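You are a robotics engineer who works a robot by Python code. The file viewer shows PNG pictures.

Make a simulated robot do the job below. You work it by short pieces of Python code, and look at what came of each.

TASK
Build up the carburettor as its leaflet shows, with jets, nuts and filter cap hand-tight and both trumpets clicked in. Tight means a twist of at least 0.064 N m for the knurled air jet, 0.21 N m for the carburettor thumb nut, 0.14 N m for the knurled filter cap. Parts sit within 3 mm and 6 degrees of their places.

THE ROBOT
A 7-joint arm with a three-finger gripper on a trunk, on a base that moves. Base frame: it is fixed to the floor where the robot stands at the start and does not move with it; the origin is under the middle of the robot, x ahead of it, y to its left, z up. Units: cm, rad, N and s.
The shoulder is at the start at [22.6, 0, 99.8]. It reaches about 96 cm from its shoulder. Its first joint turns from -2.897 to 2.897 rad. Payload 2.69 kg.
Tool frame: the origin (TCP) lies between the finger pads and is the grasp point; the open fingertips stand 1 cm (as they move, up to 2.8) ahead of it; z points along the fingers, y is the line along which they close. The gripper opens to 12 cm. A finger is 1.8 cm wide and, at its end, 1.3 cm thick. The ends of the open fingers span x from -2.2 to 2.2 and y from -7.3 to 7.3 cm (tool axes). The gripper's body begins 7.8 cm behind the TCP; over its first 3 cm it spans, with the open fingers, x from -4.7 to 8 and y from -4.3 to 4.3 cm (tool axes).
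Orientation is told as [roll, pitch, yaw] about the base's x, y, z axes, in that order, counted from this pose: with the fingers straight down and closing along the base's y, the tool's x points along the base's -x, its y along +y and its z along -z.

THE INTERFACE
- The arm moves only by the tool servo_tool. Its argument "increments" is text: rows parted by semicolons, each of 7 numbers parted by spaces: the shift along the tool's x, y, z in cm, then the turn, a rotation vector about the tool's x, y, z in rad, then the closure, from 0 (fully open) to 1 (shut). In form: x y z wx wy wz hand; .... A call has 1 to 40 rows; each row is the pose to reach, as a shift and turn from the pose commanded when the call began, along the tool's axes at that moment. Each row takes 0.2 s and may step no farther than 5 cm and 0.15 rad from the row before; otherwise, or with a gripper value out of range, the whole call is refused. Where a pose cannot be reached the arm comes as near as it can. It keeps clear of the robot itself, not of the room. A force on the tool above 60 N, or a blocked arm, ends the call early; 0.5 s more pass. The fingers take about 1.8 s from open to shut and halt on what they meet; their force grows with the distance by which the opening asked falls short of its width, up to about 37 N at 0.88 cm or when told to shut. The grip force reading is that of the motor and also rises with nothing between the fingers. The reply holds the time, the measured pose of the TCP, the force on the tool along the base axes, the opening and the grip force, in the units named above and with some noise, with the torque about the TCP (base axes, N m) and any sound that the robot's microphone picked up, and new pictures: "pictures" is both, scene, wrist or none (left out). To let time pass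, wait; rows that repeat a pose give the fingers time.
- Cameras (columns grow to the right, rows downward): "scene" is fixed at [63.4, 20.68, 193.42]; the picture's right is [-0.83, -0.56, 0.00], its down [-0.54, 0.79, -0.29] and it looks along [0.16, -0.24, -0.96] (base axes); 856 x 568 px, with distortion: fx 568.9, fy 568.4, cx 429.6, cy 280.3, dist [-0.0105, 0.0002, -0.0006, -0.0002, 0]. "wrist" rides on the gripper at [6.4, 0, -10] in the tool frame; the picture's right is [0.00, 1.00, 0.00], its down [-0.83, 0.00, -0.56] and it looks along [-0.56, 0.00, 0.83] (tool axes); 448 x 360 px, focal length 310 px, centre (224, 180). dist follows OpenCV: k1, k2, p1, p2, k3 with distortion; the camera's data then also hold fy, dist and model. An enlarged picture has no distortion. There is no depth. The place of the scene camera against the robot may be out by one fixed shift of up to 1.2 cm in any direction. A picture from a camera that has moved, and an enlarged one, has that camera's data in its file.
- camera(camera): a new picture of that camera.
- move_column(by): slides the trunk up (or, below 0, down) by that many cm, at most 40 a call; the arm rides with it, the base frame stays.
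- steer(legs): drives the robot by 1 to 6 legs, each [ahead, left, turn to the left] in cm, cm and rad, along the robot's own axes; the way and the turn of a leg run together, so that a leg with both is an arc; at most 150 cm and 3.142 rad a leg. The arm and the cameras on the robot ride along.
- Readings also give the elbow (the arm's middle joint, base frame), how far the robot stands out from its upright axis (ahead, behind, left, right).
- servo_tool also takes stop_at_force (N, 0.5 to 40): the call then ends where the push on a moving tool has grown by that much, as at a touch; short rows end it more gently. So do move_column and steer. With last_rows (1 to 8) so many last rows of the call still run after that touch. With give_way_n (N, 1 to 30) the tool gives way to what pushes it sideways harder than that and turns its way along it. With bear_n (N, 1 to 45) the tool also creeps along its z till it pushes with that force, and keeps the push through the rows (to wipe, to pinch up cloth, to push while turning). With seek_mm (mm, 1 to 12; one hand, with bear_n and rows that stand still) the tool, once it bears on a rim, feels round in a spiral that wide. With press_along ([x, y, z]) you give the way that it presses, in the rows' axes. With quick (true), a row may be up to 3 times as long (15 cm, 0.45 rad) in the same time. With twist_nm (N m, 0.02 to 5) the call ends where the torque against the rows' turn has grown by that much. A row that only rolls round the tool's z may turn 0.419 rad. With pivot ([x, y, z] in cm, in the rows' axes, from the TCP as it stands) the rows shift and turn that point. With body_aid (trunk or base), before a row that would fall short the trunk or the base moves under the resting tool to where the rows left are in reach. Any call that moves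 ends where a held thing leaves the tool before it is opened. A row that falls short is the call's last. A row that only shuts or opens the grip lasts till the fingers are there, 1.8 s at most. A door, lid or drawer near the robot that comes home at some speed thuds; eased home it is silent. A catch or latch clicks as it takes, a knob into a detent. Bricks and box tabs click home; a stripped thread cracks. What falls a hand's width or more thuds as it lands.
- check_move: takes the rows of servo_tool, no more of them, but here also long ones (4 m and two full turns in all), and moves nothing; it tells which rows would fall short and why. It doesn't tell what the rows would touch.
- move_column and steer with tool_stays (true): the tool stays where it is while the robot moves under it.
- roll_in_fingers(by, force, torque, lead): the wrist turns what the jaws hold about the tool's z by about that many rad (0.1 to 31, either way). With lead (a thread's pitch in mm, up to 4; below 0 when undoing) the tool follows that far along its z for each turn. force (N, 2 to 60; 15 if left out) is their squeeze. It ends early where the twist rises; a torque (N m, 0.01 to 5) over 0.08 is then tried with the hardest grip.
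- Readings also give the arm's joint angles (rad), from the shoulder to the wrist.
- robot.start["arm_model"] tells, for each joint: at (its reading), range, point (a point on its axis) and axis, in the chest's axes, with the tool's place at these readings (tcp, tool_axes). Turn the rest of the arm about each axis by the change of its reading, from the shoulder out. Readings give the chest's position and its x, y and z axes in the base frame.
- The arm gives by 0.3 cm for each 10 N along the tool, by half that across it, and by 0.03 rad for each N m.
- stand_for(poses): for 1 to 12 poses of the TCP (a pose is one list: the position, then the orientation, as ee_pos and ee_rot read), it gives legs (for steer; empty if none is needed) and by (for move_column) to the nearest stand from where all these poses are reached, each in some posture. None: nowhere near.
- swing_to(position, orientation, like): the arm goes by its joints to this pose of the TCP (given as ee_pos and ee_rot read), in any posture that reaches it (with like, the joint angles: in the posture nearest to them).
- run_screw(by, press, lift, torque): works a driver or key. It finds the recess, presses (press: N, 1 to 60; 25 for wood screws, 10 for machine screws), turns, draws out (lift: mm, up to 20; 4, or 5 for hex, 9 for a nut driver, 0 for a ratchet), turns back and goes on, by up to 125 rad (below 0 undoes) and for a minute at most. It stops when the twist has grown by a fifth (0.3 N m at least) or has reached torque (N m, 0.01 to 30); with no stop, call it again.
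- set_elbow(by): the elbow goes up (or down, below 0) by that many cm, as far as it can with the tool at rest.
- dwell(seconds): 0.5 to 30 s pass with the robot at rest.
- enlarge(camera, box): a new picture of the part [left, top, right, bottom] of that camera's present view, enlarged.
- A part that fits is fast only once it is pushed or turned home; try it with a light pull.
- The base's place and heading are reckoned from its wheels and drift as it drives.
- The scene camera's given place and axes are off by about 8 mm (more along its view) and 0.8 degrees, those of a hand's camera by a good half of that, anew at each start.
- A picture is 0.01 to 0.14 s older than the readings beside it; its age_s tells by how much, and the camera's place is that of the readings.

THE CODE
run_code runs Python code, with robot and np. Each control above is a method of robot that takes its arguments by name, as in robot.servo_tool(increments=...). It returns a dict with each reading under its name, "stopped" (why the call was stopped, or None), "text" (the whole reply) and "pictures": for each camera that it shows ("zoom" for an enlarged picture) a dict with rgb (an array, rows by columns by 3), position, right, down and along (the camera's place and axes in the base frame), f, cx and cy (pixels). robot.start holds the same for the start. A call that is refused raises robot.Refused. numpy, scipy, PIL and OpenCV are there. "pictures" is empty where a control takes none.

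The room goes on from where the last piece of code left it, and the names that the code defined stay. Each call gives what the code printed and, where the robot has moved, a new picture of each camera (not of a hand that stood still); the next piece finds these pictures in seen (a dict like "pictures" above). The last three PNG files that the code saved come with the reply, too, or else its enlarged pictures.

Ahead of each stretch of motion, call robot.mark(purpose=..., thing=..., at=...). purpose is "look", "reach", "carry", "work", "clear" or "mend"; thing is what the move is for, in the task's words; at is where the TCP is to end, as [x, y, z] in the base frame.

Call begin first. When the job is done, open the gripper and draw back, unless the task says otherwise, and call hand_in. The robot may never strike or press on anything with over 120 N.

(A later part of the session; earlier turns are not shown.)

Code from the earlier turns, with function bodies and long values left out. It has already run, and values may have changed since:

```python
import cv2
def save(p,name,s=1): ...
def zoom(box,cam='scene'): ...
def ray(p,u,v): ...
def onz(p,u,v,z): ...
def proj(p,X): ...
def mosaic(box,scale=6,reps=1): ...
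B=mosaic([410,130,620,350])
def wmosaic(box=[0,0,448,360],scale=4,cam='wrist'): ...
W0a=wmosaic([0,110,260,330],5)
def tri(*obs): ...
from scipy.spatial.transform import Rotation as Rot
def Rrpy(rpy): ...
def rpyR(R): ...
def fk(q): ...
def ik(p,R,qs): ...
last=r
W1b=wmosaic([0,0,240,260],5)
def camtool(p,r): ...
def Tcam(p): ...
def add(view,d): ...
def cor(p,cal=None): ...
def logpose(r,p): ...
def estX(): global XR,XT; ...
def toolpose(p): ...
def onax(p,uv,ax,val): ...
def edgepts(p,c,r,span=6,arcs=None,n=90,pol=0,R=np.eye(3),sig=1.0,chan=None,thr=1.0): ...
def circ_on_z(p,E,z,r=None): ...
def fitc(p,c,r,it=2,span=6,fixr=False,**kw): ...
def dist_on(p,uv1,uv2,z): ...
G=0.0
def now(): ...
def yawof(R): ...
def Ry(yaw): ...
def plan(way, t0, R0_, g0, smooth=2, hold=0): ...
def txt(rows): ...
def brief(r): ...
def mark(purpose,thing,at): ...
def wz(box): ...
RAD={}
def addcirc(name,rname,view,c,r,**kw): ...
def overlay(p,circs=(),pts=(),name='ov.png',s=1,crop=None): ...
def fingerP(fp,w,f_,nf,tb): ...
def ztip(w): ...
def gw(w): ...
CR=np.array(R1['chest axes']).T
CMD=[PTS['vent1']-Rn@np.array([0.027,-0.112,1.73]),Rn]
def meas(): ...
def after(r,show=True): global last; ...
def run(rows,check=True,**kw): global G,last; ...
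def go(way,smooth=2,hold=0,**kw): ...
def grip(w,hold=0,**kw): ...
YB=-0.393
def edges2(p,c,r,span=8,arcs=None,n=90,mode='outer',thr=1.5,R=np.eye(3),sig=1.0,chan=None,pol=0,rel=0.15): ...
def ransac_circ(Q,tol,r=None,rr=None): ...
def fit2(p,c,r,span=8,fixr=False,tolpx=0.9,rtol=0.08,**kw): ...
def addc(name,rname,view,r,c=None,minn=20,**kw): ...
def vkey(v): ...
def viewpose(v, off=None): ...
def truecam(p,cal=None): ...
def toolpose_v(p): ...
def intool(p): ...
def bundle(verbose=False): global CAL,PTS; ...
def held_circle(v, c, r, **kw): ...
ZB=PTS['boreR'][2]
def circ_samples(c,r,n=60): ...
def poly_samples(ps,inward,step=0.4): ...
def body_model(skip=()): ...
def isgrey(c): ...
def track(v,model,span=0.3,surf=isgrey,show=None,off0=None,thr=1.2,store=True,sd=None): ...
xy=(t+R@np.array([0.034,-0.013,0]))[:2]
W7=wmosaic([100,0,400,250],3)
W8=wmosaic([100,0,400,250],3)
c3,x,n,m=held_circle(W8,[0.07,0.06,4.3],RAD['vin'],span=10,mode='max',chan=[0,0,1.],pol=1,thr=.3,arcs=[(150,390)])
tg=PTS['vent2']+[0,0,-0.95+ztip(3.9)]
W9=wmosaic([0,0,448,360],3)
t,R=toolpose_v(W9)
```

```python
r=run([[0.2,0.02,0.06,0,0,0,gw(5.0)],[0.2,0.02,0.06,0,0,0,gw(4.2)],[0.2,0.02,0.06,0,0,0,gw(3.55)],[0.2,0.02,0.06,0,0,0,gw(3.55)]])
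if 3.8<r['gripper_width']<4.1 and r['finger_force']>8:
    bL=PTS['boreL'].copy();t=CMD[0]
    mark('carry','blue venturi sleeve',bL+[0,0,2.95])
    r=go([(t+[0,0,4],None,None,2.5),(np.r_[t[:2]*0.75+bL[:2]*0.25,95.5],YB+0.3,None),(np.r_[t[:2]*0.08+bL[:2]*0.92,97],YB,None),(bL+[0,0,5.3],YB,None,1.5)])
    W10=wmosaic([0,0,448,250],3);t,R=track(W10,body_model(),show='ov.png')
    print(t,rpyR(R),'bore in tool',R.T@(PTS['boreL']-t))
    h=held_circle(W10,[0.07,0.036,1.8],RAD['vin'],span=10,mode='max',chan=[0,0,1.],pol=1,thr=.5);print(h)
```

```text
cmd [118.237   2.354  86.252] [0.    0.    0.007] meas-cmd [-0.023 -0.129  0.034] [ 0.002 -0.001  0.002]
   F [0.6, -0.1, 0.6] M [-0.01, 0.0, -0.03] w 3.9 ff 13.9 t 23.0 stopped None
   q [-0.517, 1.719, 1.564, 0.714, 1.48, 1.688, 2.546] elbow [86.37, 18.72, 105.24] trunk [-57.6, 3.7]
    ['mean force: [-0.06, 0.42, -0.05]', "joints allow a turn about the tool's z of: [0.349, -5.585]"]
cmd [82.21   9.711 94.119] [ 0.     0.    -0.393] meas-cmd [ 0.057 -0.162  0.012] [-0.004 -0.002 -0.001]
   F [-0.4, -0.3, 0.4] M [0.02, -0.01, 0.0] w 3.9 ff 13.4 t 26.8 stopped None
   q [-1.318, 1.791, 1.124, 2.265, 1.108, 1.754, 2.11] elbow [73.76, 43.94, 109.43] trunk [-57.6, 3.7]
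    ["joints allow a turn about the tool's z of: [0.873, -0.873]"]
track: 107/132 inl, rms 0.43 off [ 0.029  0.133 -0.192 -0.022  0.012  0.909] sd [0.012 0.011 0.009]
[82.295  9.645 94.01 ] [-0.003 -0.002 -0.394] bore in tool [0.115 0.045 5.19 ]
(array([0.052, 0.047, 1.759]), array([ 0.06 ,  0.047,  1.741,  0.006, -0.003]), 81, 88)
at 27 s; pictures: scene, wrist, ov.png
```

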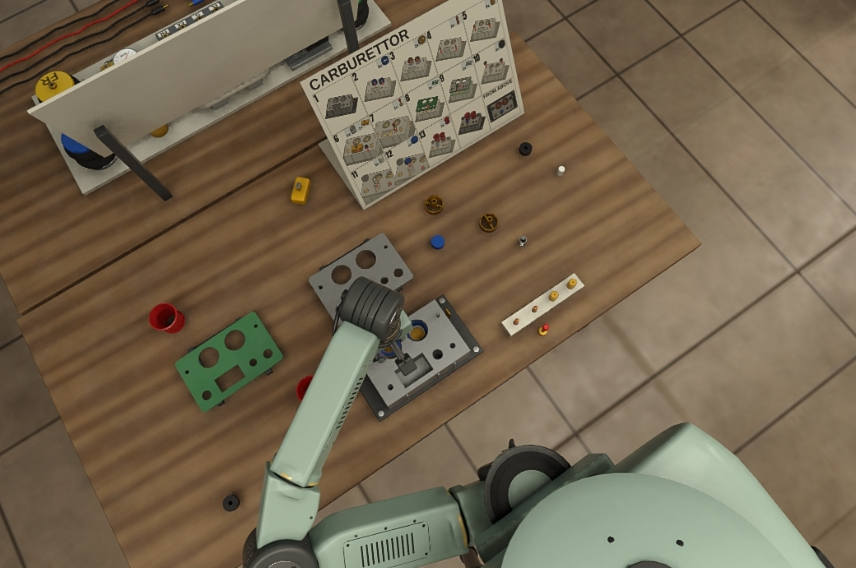

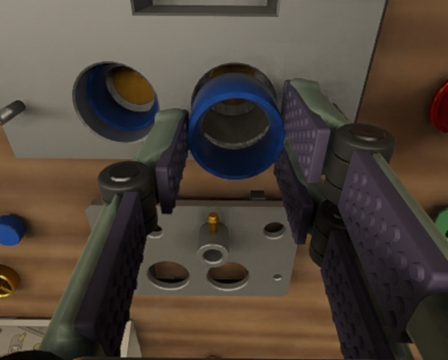

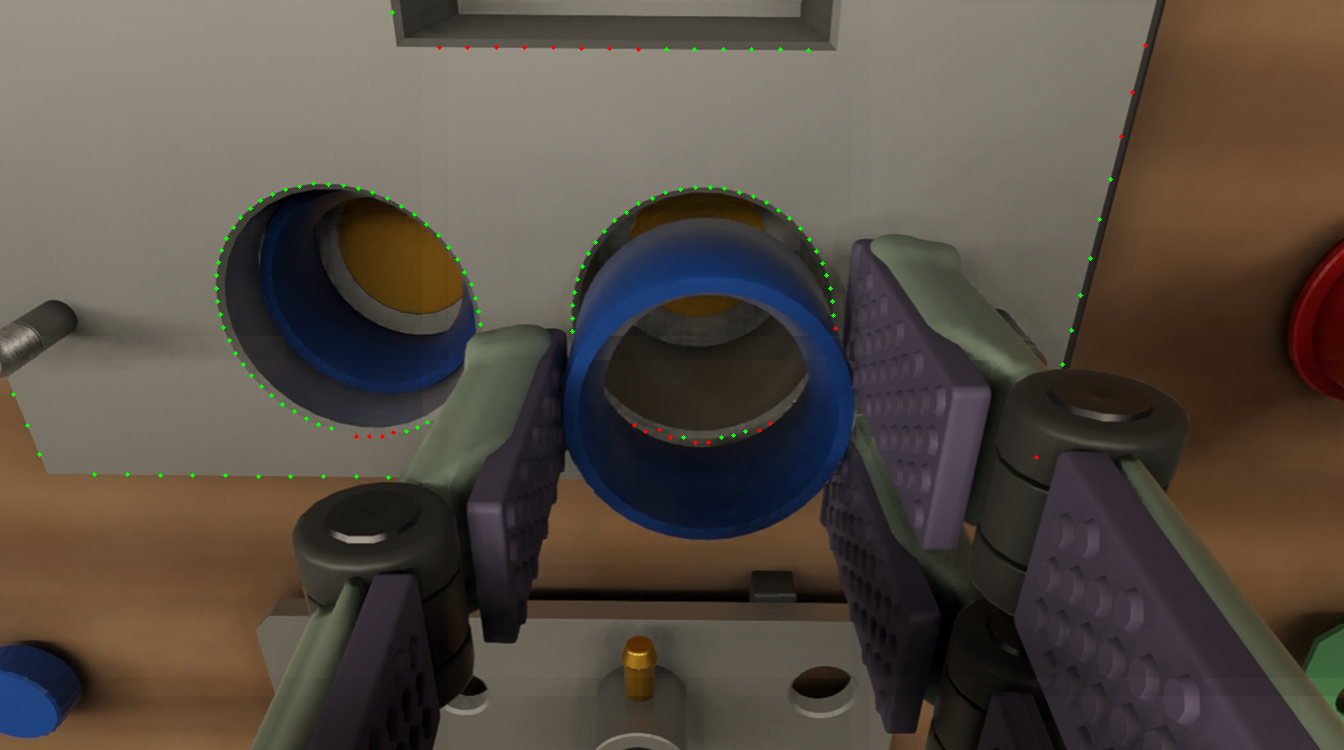

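```python
def insert(t,R,target,held,ztcp,F=9,v=0.35,lead=0.4,**kw):
    # target: world point on the hole's mouth; held: part's lower end in the tool frame
    CMD[0]=t.copy()
    xy=target[:2]-(R@np.array(held))[:2]
    return go([(np.r_[xy,t[2]-lead],None,None,v),(np.r_[xy,ztcp],None,None,v)],smooth=1,stop_at_force=F,**kw)
r=insert(t,R,PTS['boreL'],[0.045,0.047,4.35],ZB+2.78+0.25)
if not r['stopped']:
    mark('clear','blue venturi sleeve',CMD[0])
    r=grip(4.5)
W11=wmosaic([0,0,448,250],3);t,R=track(W11,body_model());save(W11,'W11.png')
print(t,'bore in tool',R.T@(PTS['boreL']-t))
c3,x,n,m=held_circle(W11,[0.07,0.06,4.45],RAD['vin'],span=10,mode='max',chan=[0,0,1.],pol=1,thr=.3,arcs=[(0,180)])
print(t+R@c3,x,n,m,ZB)
```

```text
cmd [82.231  9.667 91.847] [ 0.     0.    -0.393] meas-cmd [-0.046 -0.069  0.11 ] [-0.004 -0.001  0.   ]
   F [-0.5, -0.7, 0.1] M [0.02, 0.0, -0.04] w 3.9 ff 14.1 t 28.8 stopped None
   q [-1.328, 1.775, 1.171, 2.297, 1.148, 1.719, 2.108] elbow [73.91, 44.13, 108.52] trunk [-57.6, 3.7]
    ["joints allow a turn about the tool's z of: [0.873, -1.047]"]
cmd [82.231  9.667 91.847] [ 0.     0.    -0.393] meas-cmd [-0.051 -0.07   0.116] [-0.004 -0.001  0.   ]
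   F [-0.1, 0.9, 0.6] M [-0.02, 0.0, 0.04] w 4.44 ff 0.1 t 29.4 stopped None
   q [-1.328, 1.775, 1.169, 2.297, 1.148, 1.717, 2.108] elbow [73.91, 44.13, 108.52] trunk [-57.6, 3.7]
    ['mean force: [0.17, 0.25, -0.02]', "joints allow a turn about the tool's z of: [0.873, -1.047]"]
track: 97/139 inl, rms 0.42 off [ 0.06   0.095  0.004  0.005  0.003 -0.085] sd [0.011 0.011 0.009]
[82.219  9.708 91.949] bore in tool [0.013 0.01  3.13 ]
[82.154  9.674 87.464] [-0.028 -0.042  4.549  0.055  0.007] 35 37 88.81708852779164
at 29 s; pictures: scene, wrist, W11.png
```

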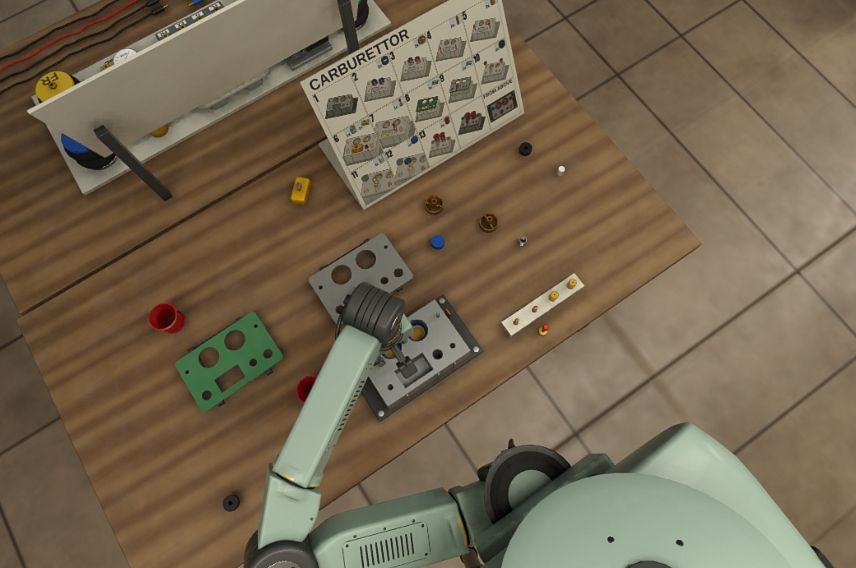

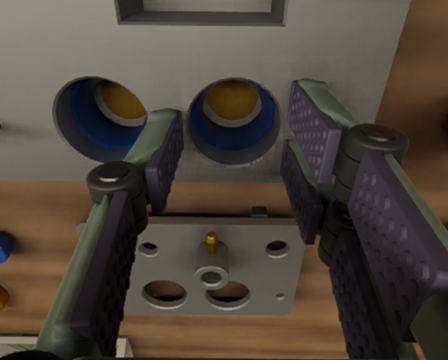

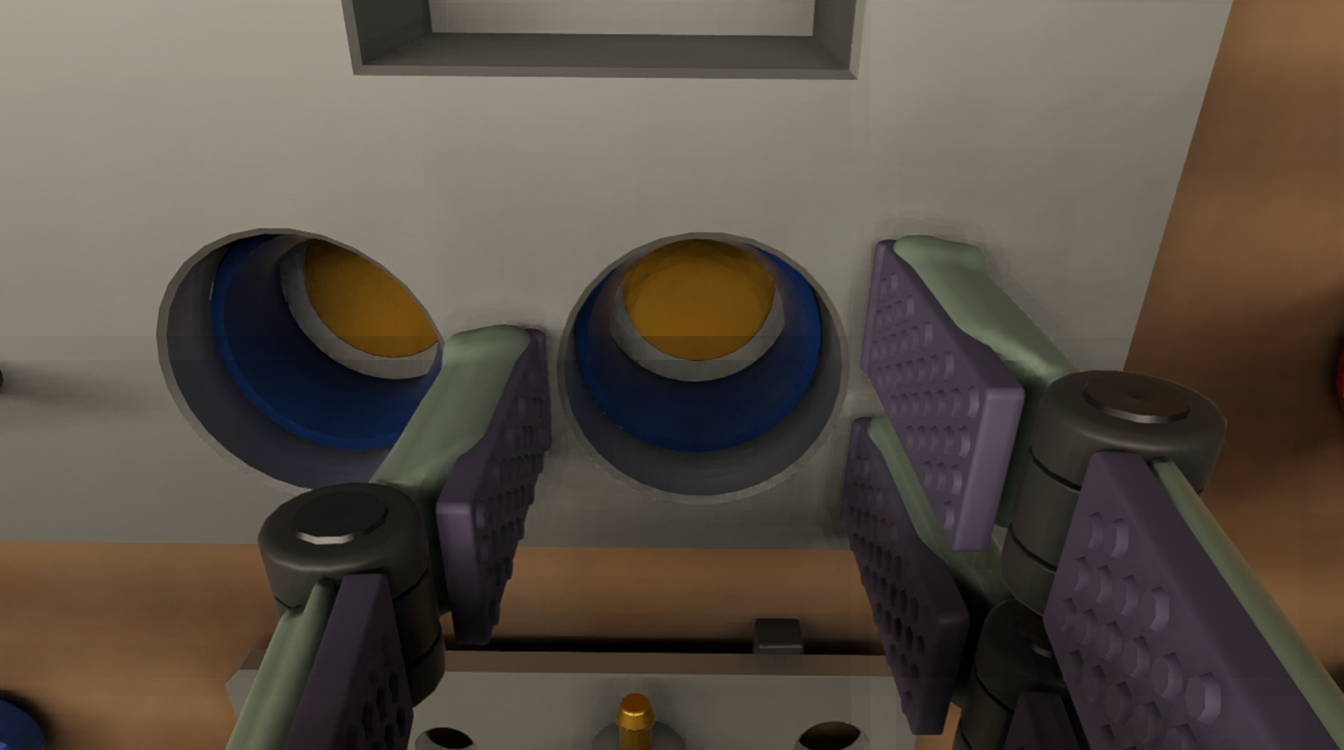

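```python
def topview(v,c,half,ppc=60,yaw=None):
    # orthographic view on plane z=c[2]; picture up = body's far side, right = robot's right
    yaw=YB if yaw is None else yaw
    u_=np.array([np.cos(yaw),np.sin(yaw),0]);v_=np.array([-np.sin(yaw),np.cos(yaw),0])
    hx,hy=(half,half) if np.isscalar(half) else half
    a,b=np.meshgrid(np.arange(-hx*ppc,hx*ppc)/ppc,np.arange(-hy*ppc,hy*ppc)/ppc)
    P=np.array(c)-a[...,None]*v_-b[...,None]*u_
    uv=proj(v,P.reshape(-1,3)).reshape(a.shape+(2,)).astype(np.float32)
    return cv2.remap(v['rgb'],uv[...,0],uv[...,1],cv2.INTER_CUBIC)
def gridon(im,ppc,step=0.5,col=(0,255,255)):
    im=np.ascontiguousarray(im).copy();H,W=im.shape[:2]
    for i in range(-40,41):
        for j in range(-40,41):
            x,y=int(round(W/2+i*step*ppc)),int(round(H/2+j*step*ppc))
            if 0<=x<W and 0<=y<H: cv2.circle(im,(x,y),3 if i==j==0 else 1,col,-1)
    return im
ims=[]
for k in('aux1','aux2'):
    row=[]
    for v,z in((B,83.0),(W1b,83.0),(W0a,83.0),(B,84.48)):
        row.append(gridon(topview(cor(v),np.r_[PTS[k][:2],z],2.5,80),80))
    ims.append(np.hstack(row))
save(np.vstack(ims),'aux.png')
```

```text
at 29 s; pictures: aux.png
```

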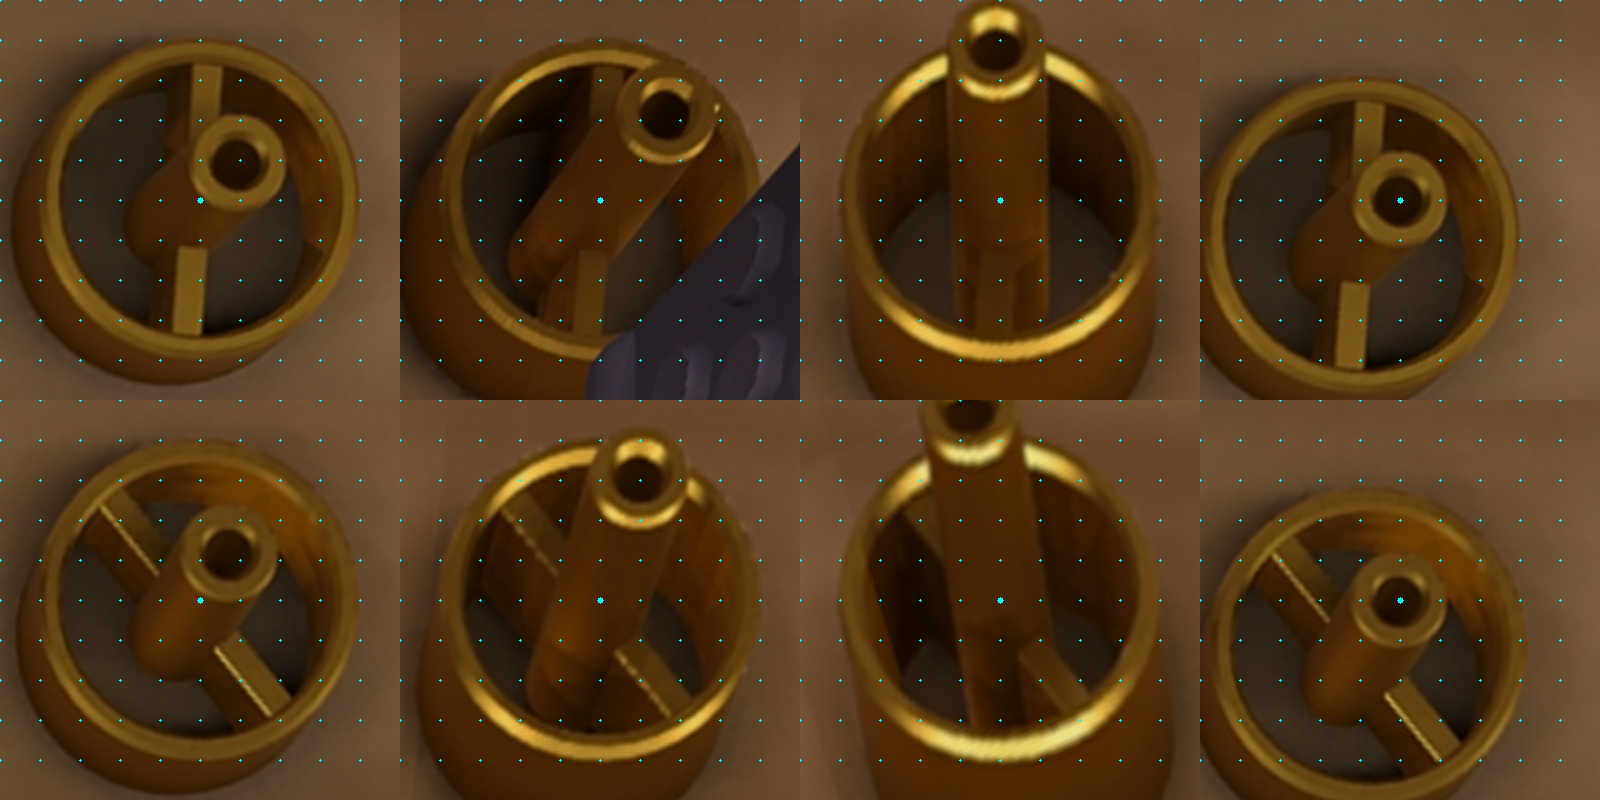

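```python
CH=np.array([41.45,21.45,99.8])
def ikw(p,yaw,qs=None):
    q,e=ik(CR.T@(np.array(p)-CH),CR.T@Ry(yaw),np.array(last['joint angles'] if qs is None else qs));return q,round(e,2)
def chk(way):
    rows=[];t0,R0_=CMD
    for p,y in way: rows.append(np.r_[(np.array(p)-t0)@R0_,Rot.from_matrix(R0_.T@Ry(y)).as_rotvec(),G])
    return robot.check_move(increments=txt(rows))['text']
for k,ys in(('aux2',(-0.45,-0.7,-0.89)),('aux1',(-0.85,-1.1,1.0,1.5))):
    for y in ys: print(k,y,ikw(PTS[k]+[0,0,2],YB+y),chk([(CMD[0]+[0,0,4],YB),(PTS[k]+[0,0,10],YB+y),(PTS[k]+[0,0,2],YB+y)]))
for k in('boreR','boreL'):
    for y in(-0.5,0.3,0.55,0.8,1.2): print(k,y,chk([(CMD[0]+[0,0,4],YB),(PTS[k]+[0,0,7],YB+y),(PTS[k]+[0,0,3],YB+y)]))
```

```text
aux2 -0.45 (array([-0.382,  1.726,  1.48 ,  1.46 ,  1.425,  1.677,  2.508]), np.float64(0.0)) every row is in reach
aux2 -0.7 (array([-0.382,  1.72 ,  1.474,  1.46 ,  1.432,  1.683,  2.757]), np.float64(0.0)) every row is in reach
aux2 -0.89 (array([-0.381,  1.716,  1.469,  1.46 ,  1.436,  1.687,  2.947]), np.float64(0.0)) every row is in reach
aux1 -0.85 (array([-0.311,  1.731,  1.452,  1.704,  1.395,  1.666,  2.589]), np.float64(0.0)) every row is in reach
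aux1 -1.1 (array([-0.309,  1.723,  1.444,  1.704,  1.402,  1.674,  2.837]), np.float64(0.0)) every row is in reach
aux1 1.0 (array([-0.318,  1.833,  1.539,  1.704,  1.307,  1.566,  0.761]), np.float64(0.0)) every row is in reach
aux1 1.5 (array([-0.319,  1.878,  1.579,  1.704,  1.267,  1.523,  0.274]), np.float64(0.0)) every row is in reach
boreR -0.5 every row is in reach
boreR 0.3 every row is in reach
boreR 0.55 every row is in reach
boreR 0.8 every row is in reach
boreR 1.2 every row is in reach
boreL -0.5 every row is in reach
boreL 0.3 every row is in reach
boreL 0.55 every row is in reach
boreL 0.8 every row is in reach
boreL 1.2 every row is in reach
at 29 s; pictures: scene, wrist
```

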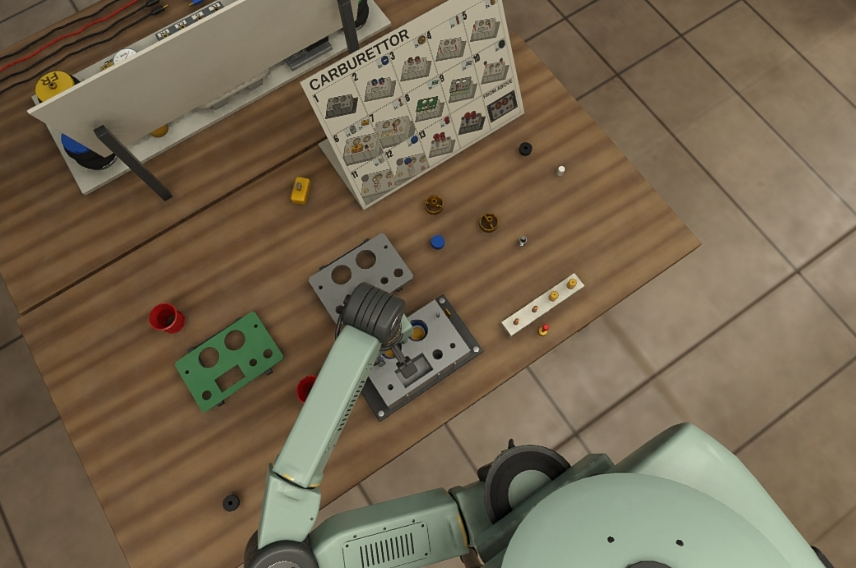

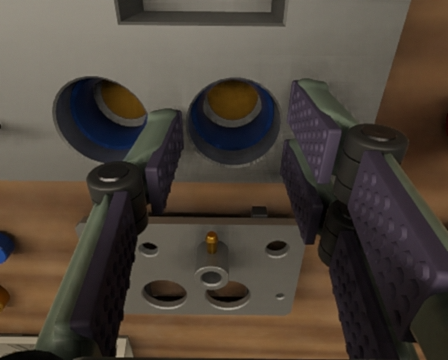

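```python
CMD[0]=t.copy()
tg=PTS['aux2']+[0,0,-0.85+ztip(1.0)]
mark('reach','brass booster venturi',tg)
t=CMD[0]
r=go([(t+[0,0,3.5],None,None,2),(np.r_[t[:2]*0.25+tg[:2]*0.75,95],YB-0.5,gw(3.4)),(tg+[0,0,4],YB-0.65,gw(3.2),3),(tg,None,None,1.3)])
W12=wmosaic([150,50,320,200],6);save(W12,'W12.png')
t,R=toolpose_v(W12);print(R.T@(PTS['aux2']-t))
p=intool(W12)
save(np.hstack([gridon(topview(p,[0,0,z],2.4,100,yaw=0),100) for z in(1.83,3.31)]),'tv.png')
```

```text
cmd [ 93.075 -21.117  86.304] [ 0.     0.    -1.043] meas-cmd [-0.134 -0.149  0.118] [-0.004 -0.001  0.003]
   F [1.2, 0.0, -0.3] M [0.02, 0.0, 0.03] w 3.13 ff 0.1 t 33.7 stopped None
   q [-0.38, 1.742, 1.504, 1.459, 1.403, 1.651, 2.707] elbow [86.21, 14.18, 106.64] trunk [-57.6, 3.7]
    ["joints allow a turn about the tool's z of: [0.175, -5.76]"]
[0.043 0.244 1.981]
at 34 s; pictures: scene, wrist, W12.png, tv.png
```

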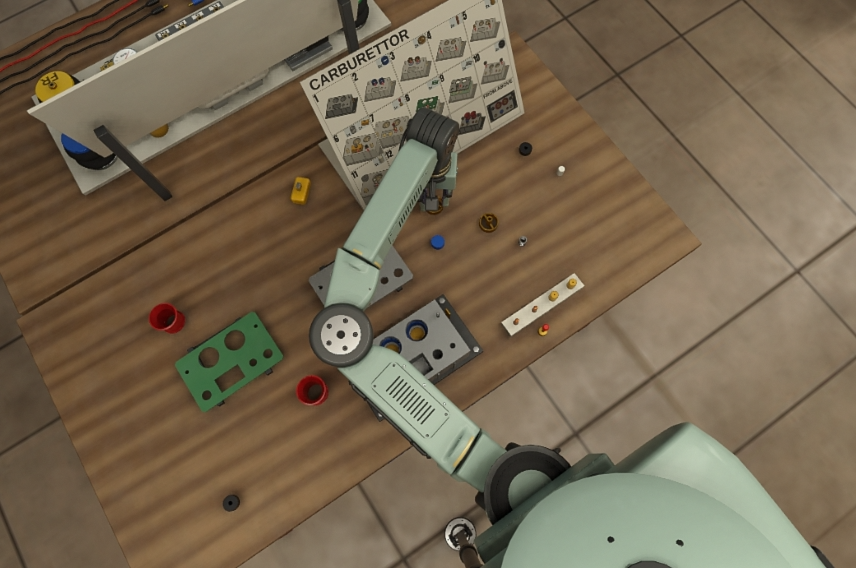

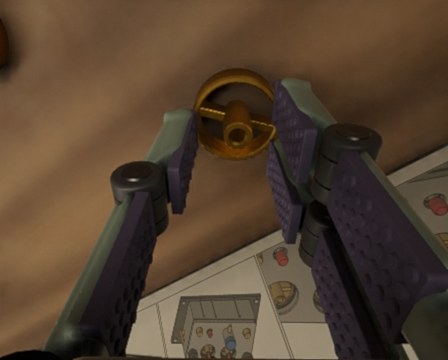

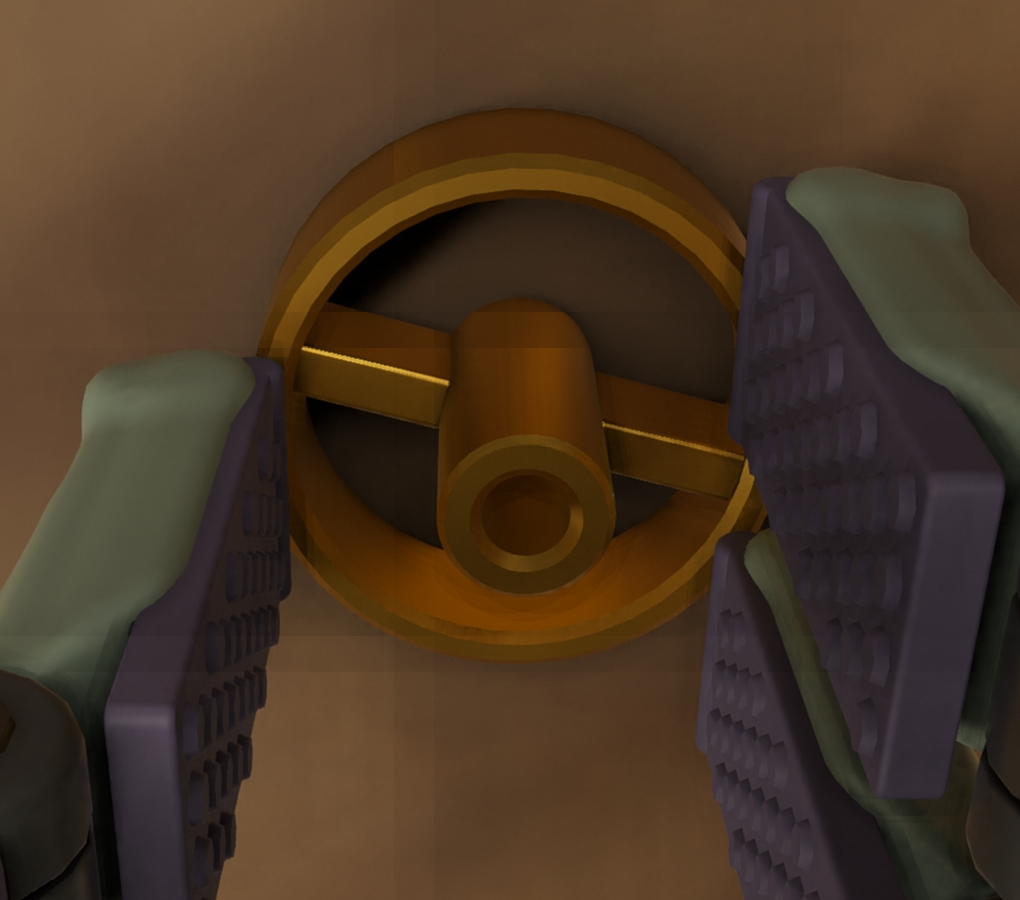

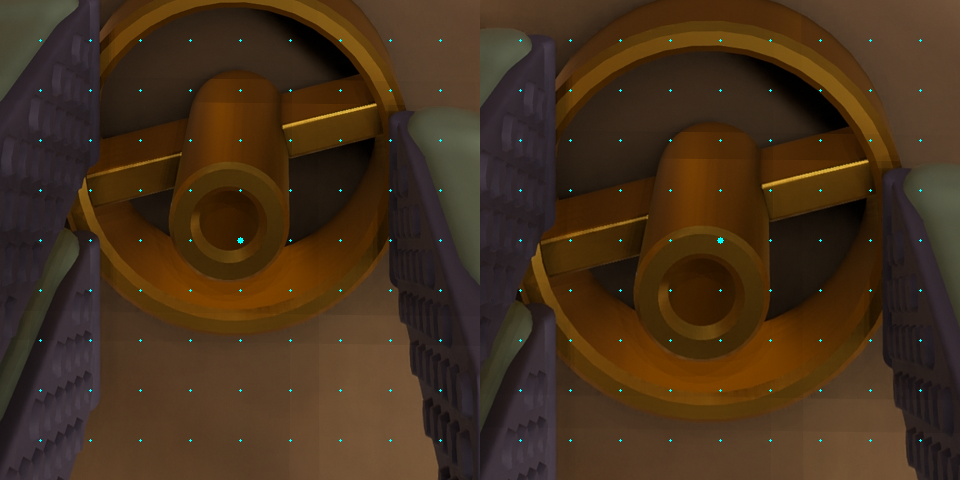

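```python
for k in('aux1','aux2'):
    for v in(B,W1b):
        print(k,fit2(cor(v),np.r_[PTS[k][:2],83.0],1.72,span=4,mode='max',chan=[.7,.7,0],pol=1)[:2])
p=intool(W12)
c,rr,E,n=fit2(p,[0.12,0.11,3.31],1.72,span=14,mode='inner',chan=[.7,.7,0],pol=1,arcs=[(210,330)],thr=3);print(c,rr,len(E),n)
c2,rr2,E2,n=fit2(p,[0.12,0.11,3.31],1.9,span=10,mode='max',arcs=[(215,325),(50,130)],thr=.5);print(c2,rr2,len(E2),n)
c3,rr3,E3,n=fit2(p,[0.19,0.11,1.83],0.56,span=8,mode='max',thr=.5);print(c3,rr3,len(E3),n)
c4,rr4,E4,n=fit2(p,[0.19,0.11,1.83],0.37,span=6,mode='max',thr=.5,rtol=.15);print(c4,rr4,len(E4),n)
overlay(p,[],np.vstack([E,E2,E3,E4]))
```

```text
aux1 (array([ 81.258, -24.005,  83.   ]), np.float64(1.7275829044985214))
aux1 (array([ 81.262, -24.041,  83.   ]), np.float64(1.7065163065588427))
aux2 (array([ 93.074, -21.073,  83.   ]), np.float64(1.7266296435157036))
aux2 (array([ 93.014, -21.156,  83.   ]), np.float64(1.783272947898933))
[0.189 0.121 3.31 ] 1.704587085414094 24 24
[0.062 0.109 3.31 ] 1.8829863486507017 30 43
[0.184 0.114 1.83 ] 0.6036052506713069 65 90
[0.158 0.116 1.83 ] 0.3832860777091154 90 90
at 34 s; pictures: ov.png
```

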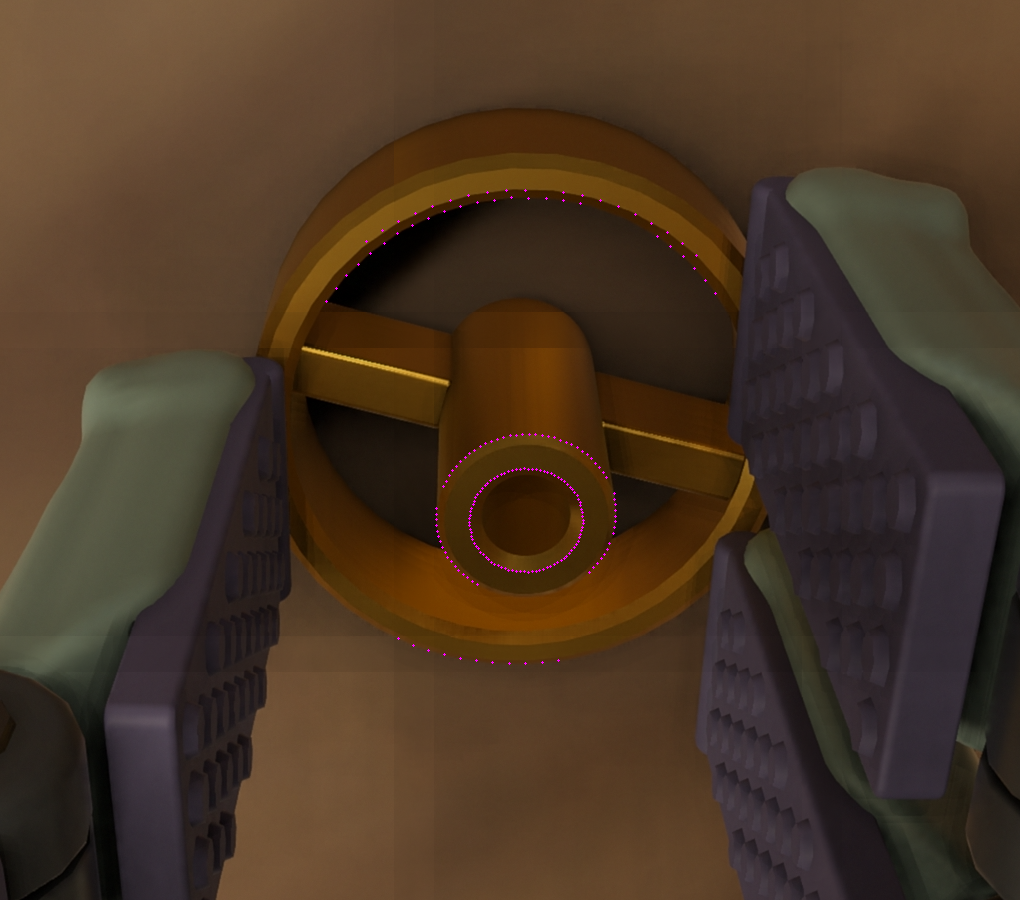

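```python
r=run([[0.05,0,0.05,0,0,0,gw(1.6)],[0.05,0,0.05,0,0,0,gw(0.65)],[0.05,0,0.05,0,0,0,gw(0.65)]])
W13=wmosaic([150,50,320,200],6);save(W13,'W13.png')
```

```text
cmd [ 93.05  -21.073  86.254] [ 0.     0.    -1.043] meas-cmd [-0.128 -0.145  0.06 ] [-0.005 -0.     0.003]
   F [-0.7, 0.7, 0.3] M [-0.01, -0.02, -0.03] w 1.05 ff 17.8 t 35.2 stopped None
   q [-0.384, 1.74, 1.506, 1.464, 1.405, 1.649, 2.704] elbow [86.53, 14.29, 106.4] trunk [-57.6, 3.7]
    ['mean force: [-0.1, 0.12, 0.19]', "joints allow a turn about the tool's z of: [0.175, -5.76]"]
at 35 s; pictures: scene, wrist, W13.png
```

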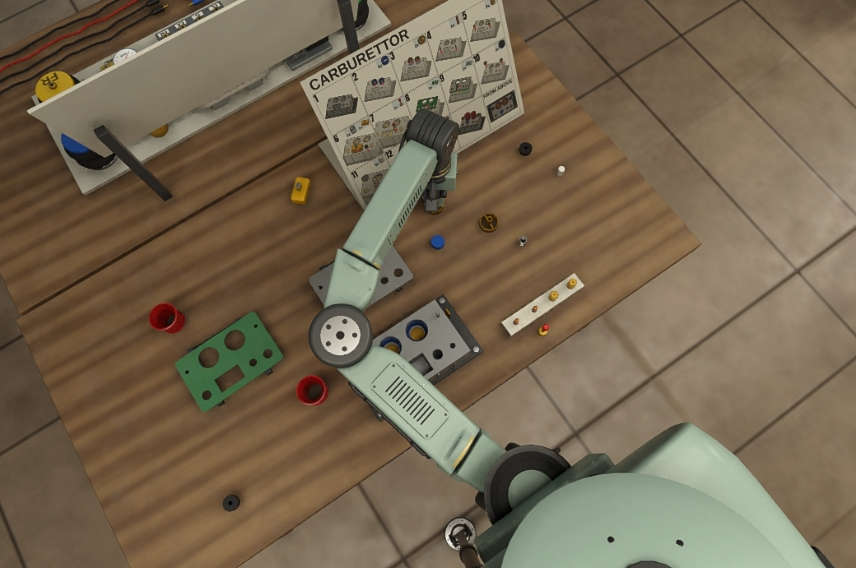

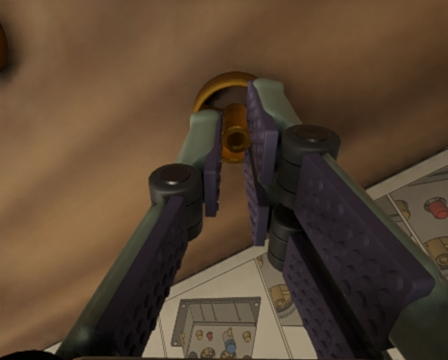

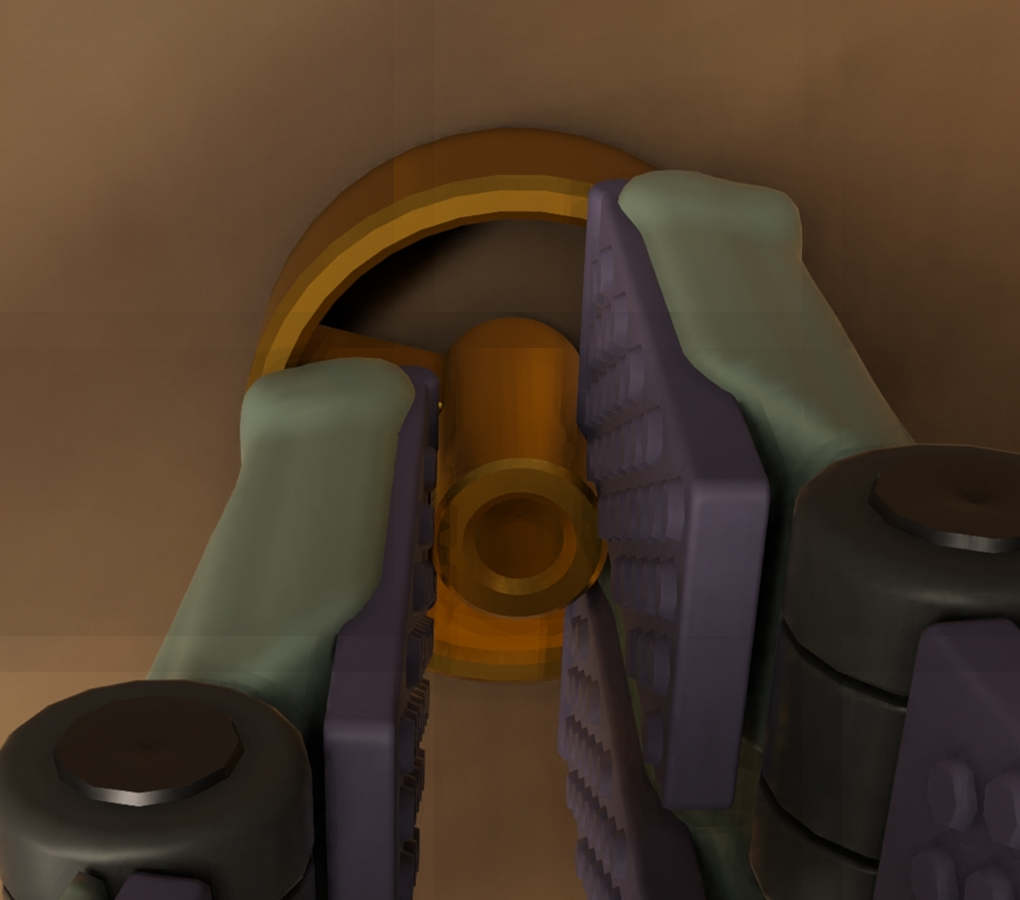

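```python
bL=PTS['boreL'].copy();t=CMD[0];ya=YB+0.245
o=Ry(ya)@np.array([0.06,0.08,0])
mark('carry','brass booster venturi',bL-o+[0,0,3.0])
r=go([(t+[0,0,4.5],None,None,2.5),(np.r_[t[:2]*0.75+bL[:2]*0.25,96],YB-0.35,None),(np.r_[t[:2]*0.08+bL[:2]*0.92,97],ya,None),(bL-o+[0,0,5.3],ya,None,1.5)])
W14=wmosaic([0,0,448,250],3);t,R=track(W14,body_model(),show='ov.png')
print(t,rpyR(R),'bore in tool',R.T@(PTS['boreL']-t))
W14z=wmosaic([150,50,320,200],6);save(W14z,'W14z.png')
p=intool(W14z)
c4,rr4,E4,n=fit2(p,[0.05,0.08,1.8],0.383,span=8,mode='max',thr=.5,rtol=.1);print(c4,rr4,len(E4),n)
```

```text
cmd [82.258  9.623 94.119] [ 0.     0.    -0.148] meas-cmd [-0.107 -0.006  0.067] [ 0.001 -0.001 -0.002]
   F [-0.6, -0.8, -0.1] M [0.03, -0.02, -0.04] w 1.05 ff 18.3 t 38.9 stopped None
   q [-1.333, 1.833, 1.136, 2.264, 1.089, 1.719, 1.881] elbow [73.52, 44.03, 110.66] trunk [-57.6, 3.7]
    ["joints allow a turn about the tool's z of: [1.222, -0.698]"]
track: 117/132 inl, rms 0.45 off [ 0.08   0.068 -0.053 -2.927  0.021  0.027] sd [0.012 0.012 0.008]
[82.242  9.632 94.113] [-0.001 -0.001 -0.15 ] bore in tool [0.05  0.08  5.293]
[-0.002  0.074  1.8  ] 0.3869561819233973 78 88
at 39 s; pictures: scene, wrist, ov.png, W14z.png
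```

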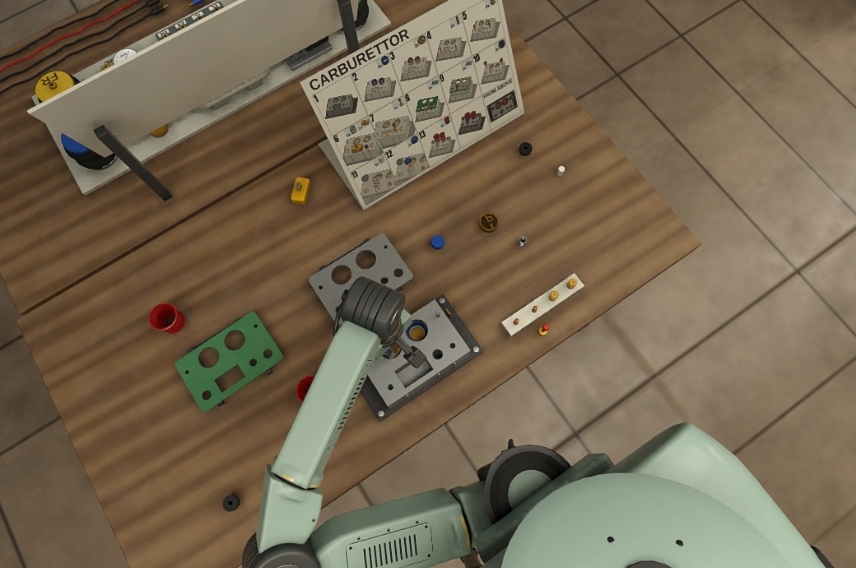

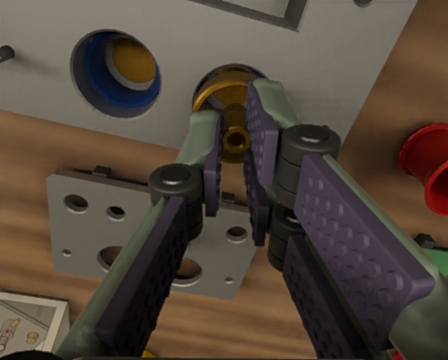

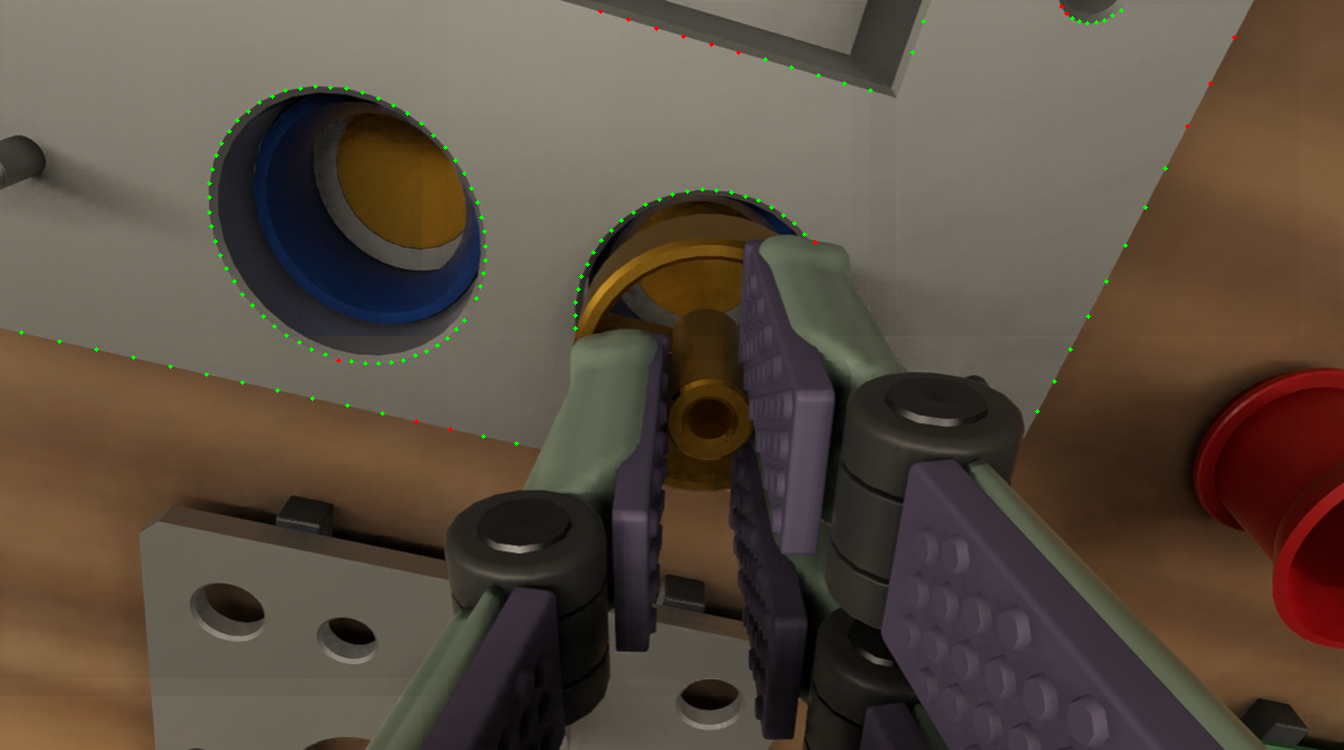

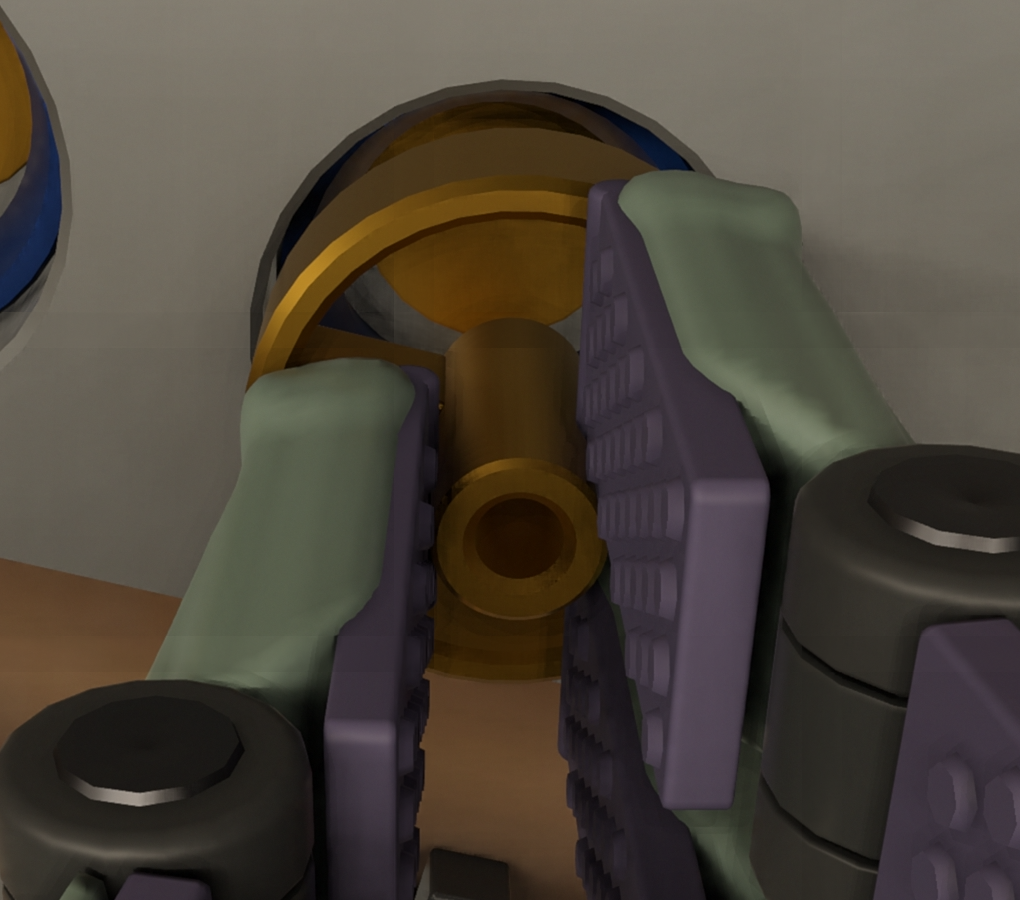

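```python
r=insert(t,R,PTS['boreL'],[0.055,0.075,4.2],91.5,F=6,v=0.3)
W15=wmosaic([0,0,448,250],3);t,R=track(W15,body_model(),show='ov.png')
print(t,rpyR(R),'bore in tool',R.T@(PTS['boreL']-t))
```

```text
cmd [82.172  9.467 91.813] [ 0.001 -0.001 -0.148] meas-cmd [0. 0. 0.] [0. 0. 0.]
   F [-0.3, 0.5, 1.0] M [-0.01, 0.0, 0.05] w 1.05 ff 18.6 t 41.7 stopped stopped in row 11: the force on the tool changed by as much as was asked; the commanded pose now lies on the row's line, as far along as the tool got
   q [-1.335, 1.805, 1.185, 2.295, 1.14, 1.693, 1.873] elbow [73.9, 44.21, 109.88] trunk [-57.7, 3.6]
    ["joints allow a turn about the tool's z of: [1.222, -1.047]", "stopped in row 11: the force on the tool changed by as much as was asked; the commanded pose now lies on the row's line, as far along as the tool got"]
track: 106/135 inl, rms 0.48 off [ 0.098  0.227 -0.049 -0.025  0.048 -1.86 ] sd [0.01  0.01  0.006]
[82.27   9.63  91.836] [ 0.    -0.001 -0.15 ] bore in tool [0.074 0.07  3.017]
at 42 s; pictures: scene, wrist, ov.png
```

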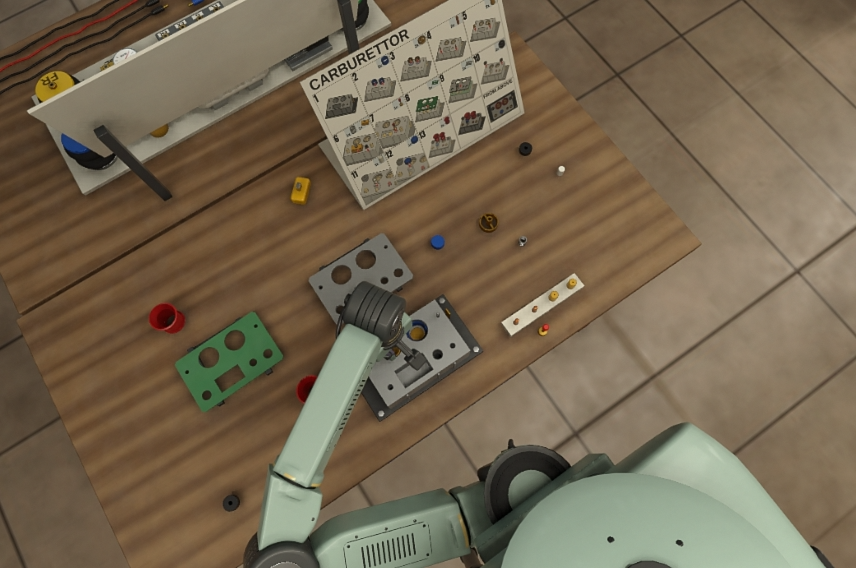

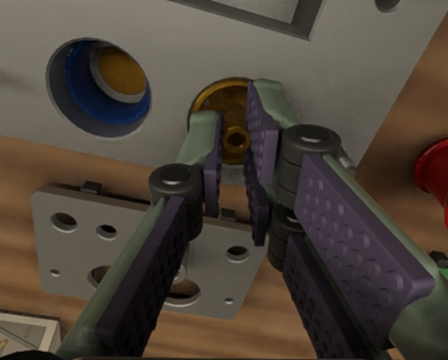

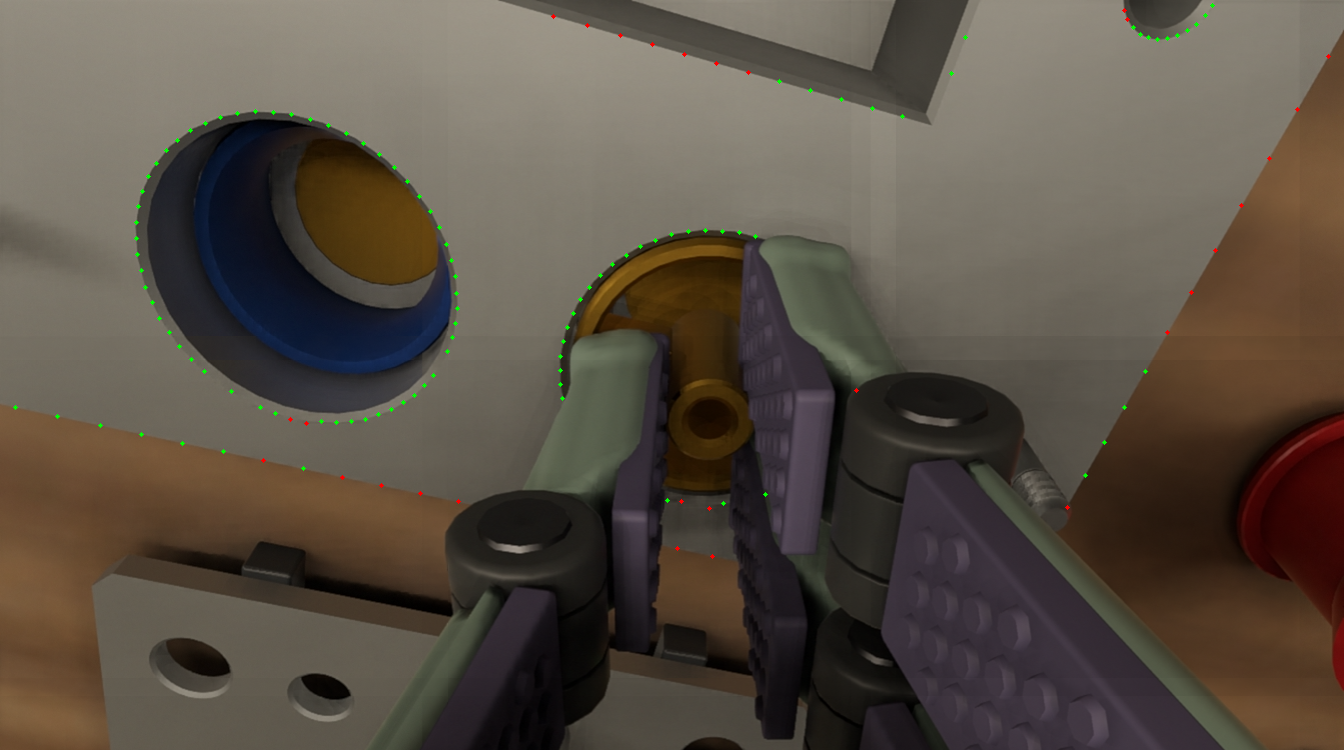

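```python
CMD[0]=t.copy();CMD[1]=Ry(ya)
mark('clear','brass booster venturi',CMD[0]+[0,0,0.3])
r=run([[0,0,-0.03,0,0,0,gw(1.8)],[0,0,-0.15,0,0,0,gw(2.6)],[0,0,-0.3,0,0,0,gw(3.2)]])
W16=wmosaic([0,0,448,250],3);t,R=track(W16,body_model())
W16z=wmosaic([150,50,320,200],6)
p=cor(W16z)
save(np.hstack([gridon(topview(p,np.r_[PTS['boreL'][:2],z],2.4,120),120) for z in(88.52,90.0)]),'tv.png')
c4,rr4,E4,n=fit2(p,np.r_[PTS['boreL'][:2],90.0],0.383,span=14,mode='max',thr=.5,rtol=.1);print(c4-PTS['boreL'],rr4,len(E4),n)
```

```text
cmd [82.27   9.63  92.136] [ 0.     0.    -0.148] meas-cmd [-0.125 -0.023 -0.05 ] [ 0.001 -0.001 -0.   ]
   F [0.7, -0.4, -1.3] M [0.0, 0.0, 0.01] w 3.08 ff 0.0 t 42.9 stopped None
   q [-1.335, 1.806, 1.178, 2.293, 1.133, 1.696, 1.874] elbow [73.71, 44.09, 109.61] trunk [-57.7, 3.6]
    ["joints allow a turn about the tool's z of: [1.222, -1.047]"]
track: 114/145 inl, rms 0.42 off [ 0.134  0.023 -0.001  0.009  0.014 -1.474] sd [0.01  0.011 0.007]
[ 0.097 -0.003  1.181] 0.38813183152187186 90 90
at 43 s; pictures: scene, wrist, tv.png
```

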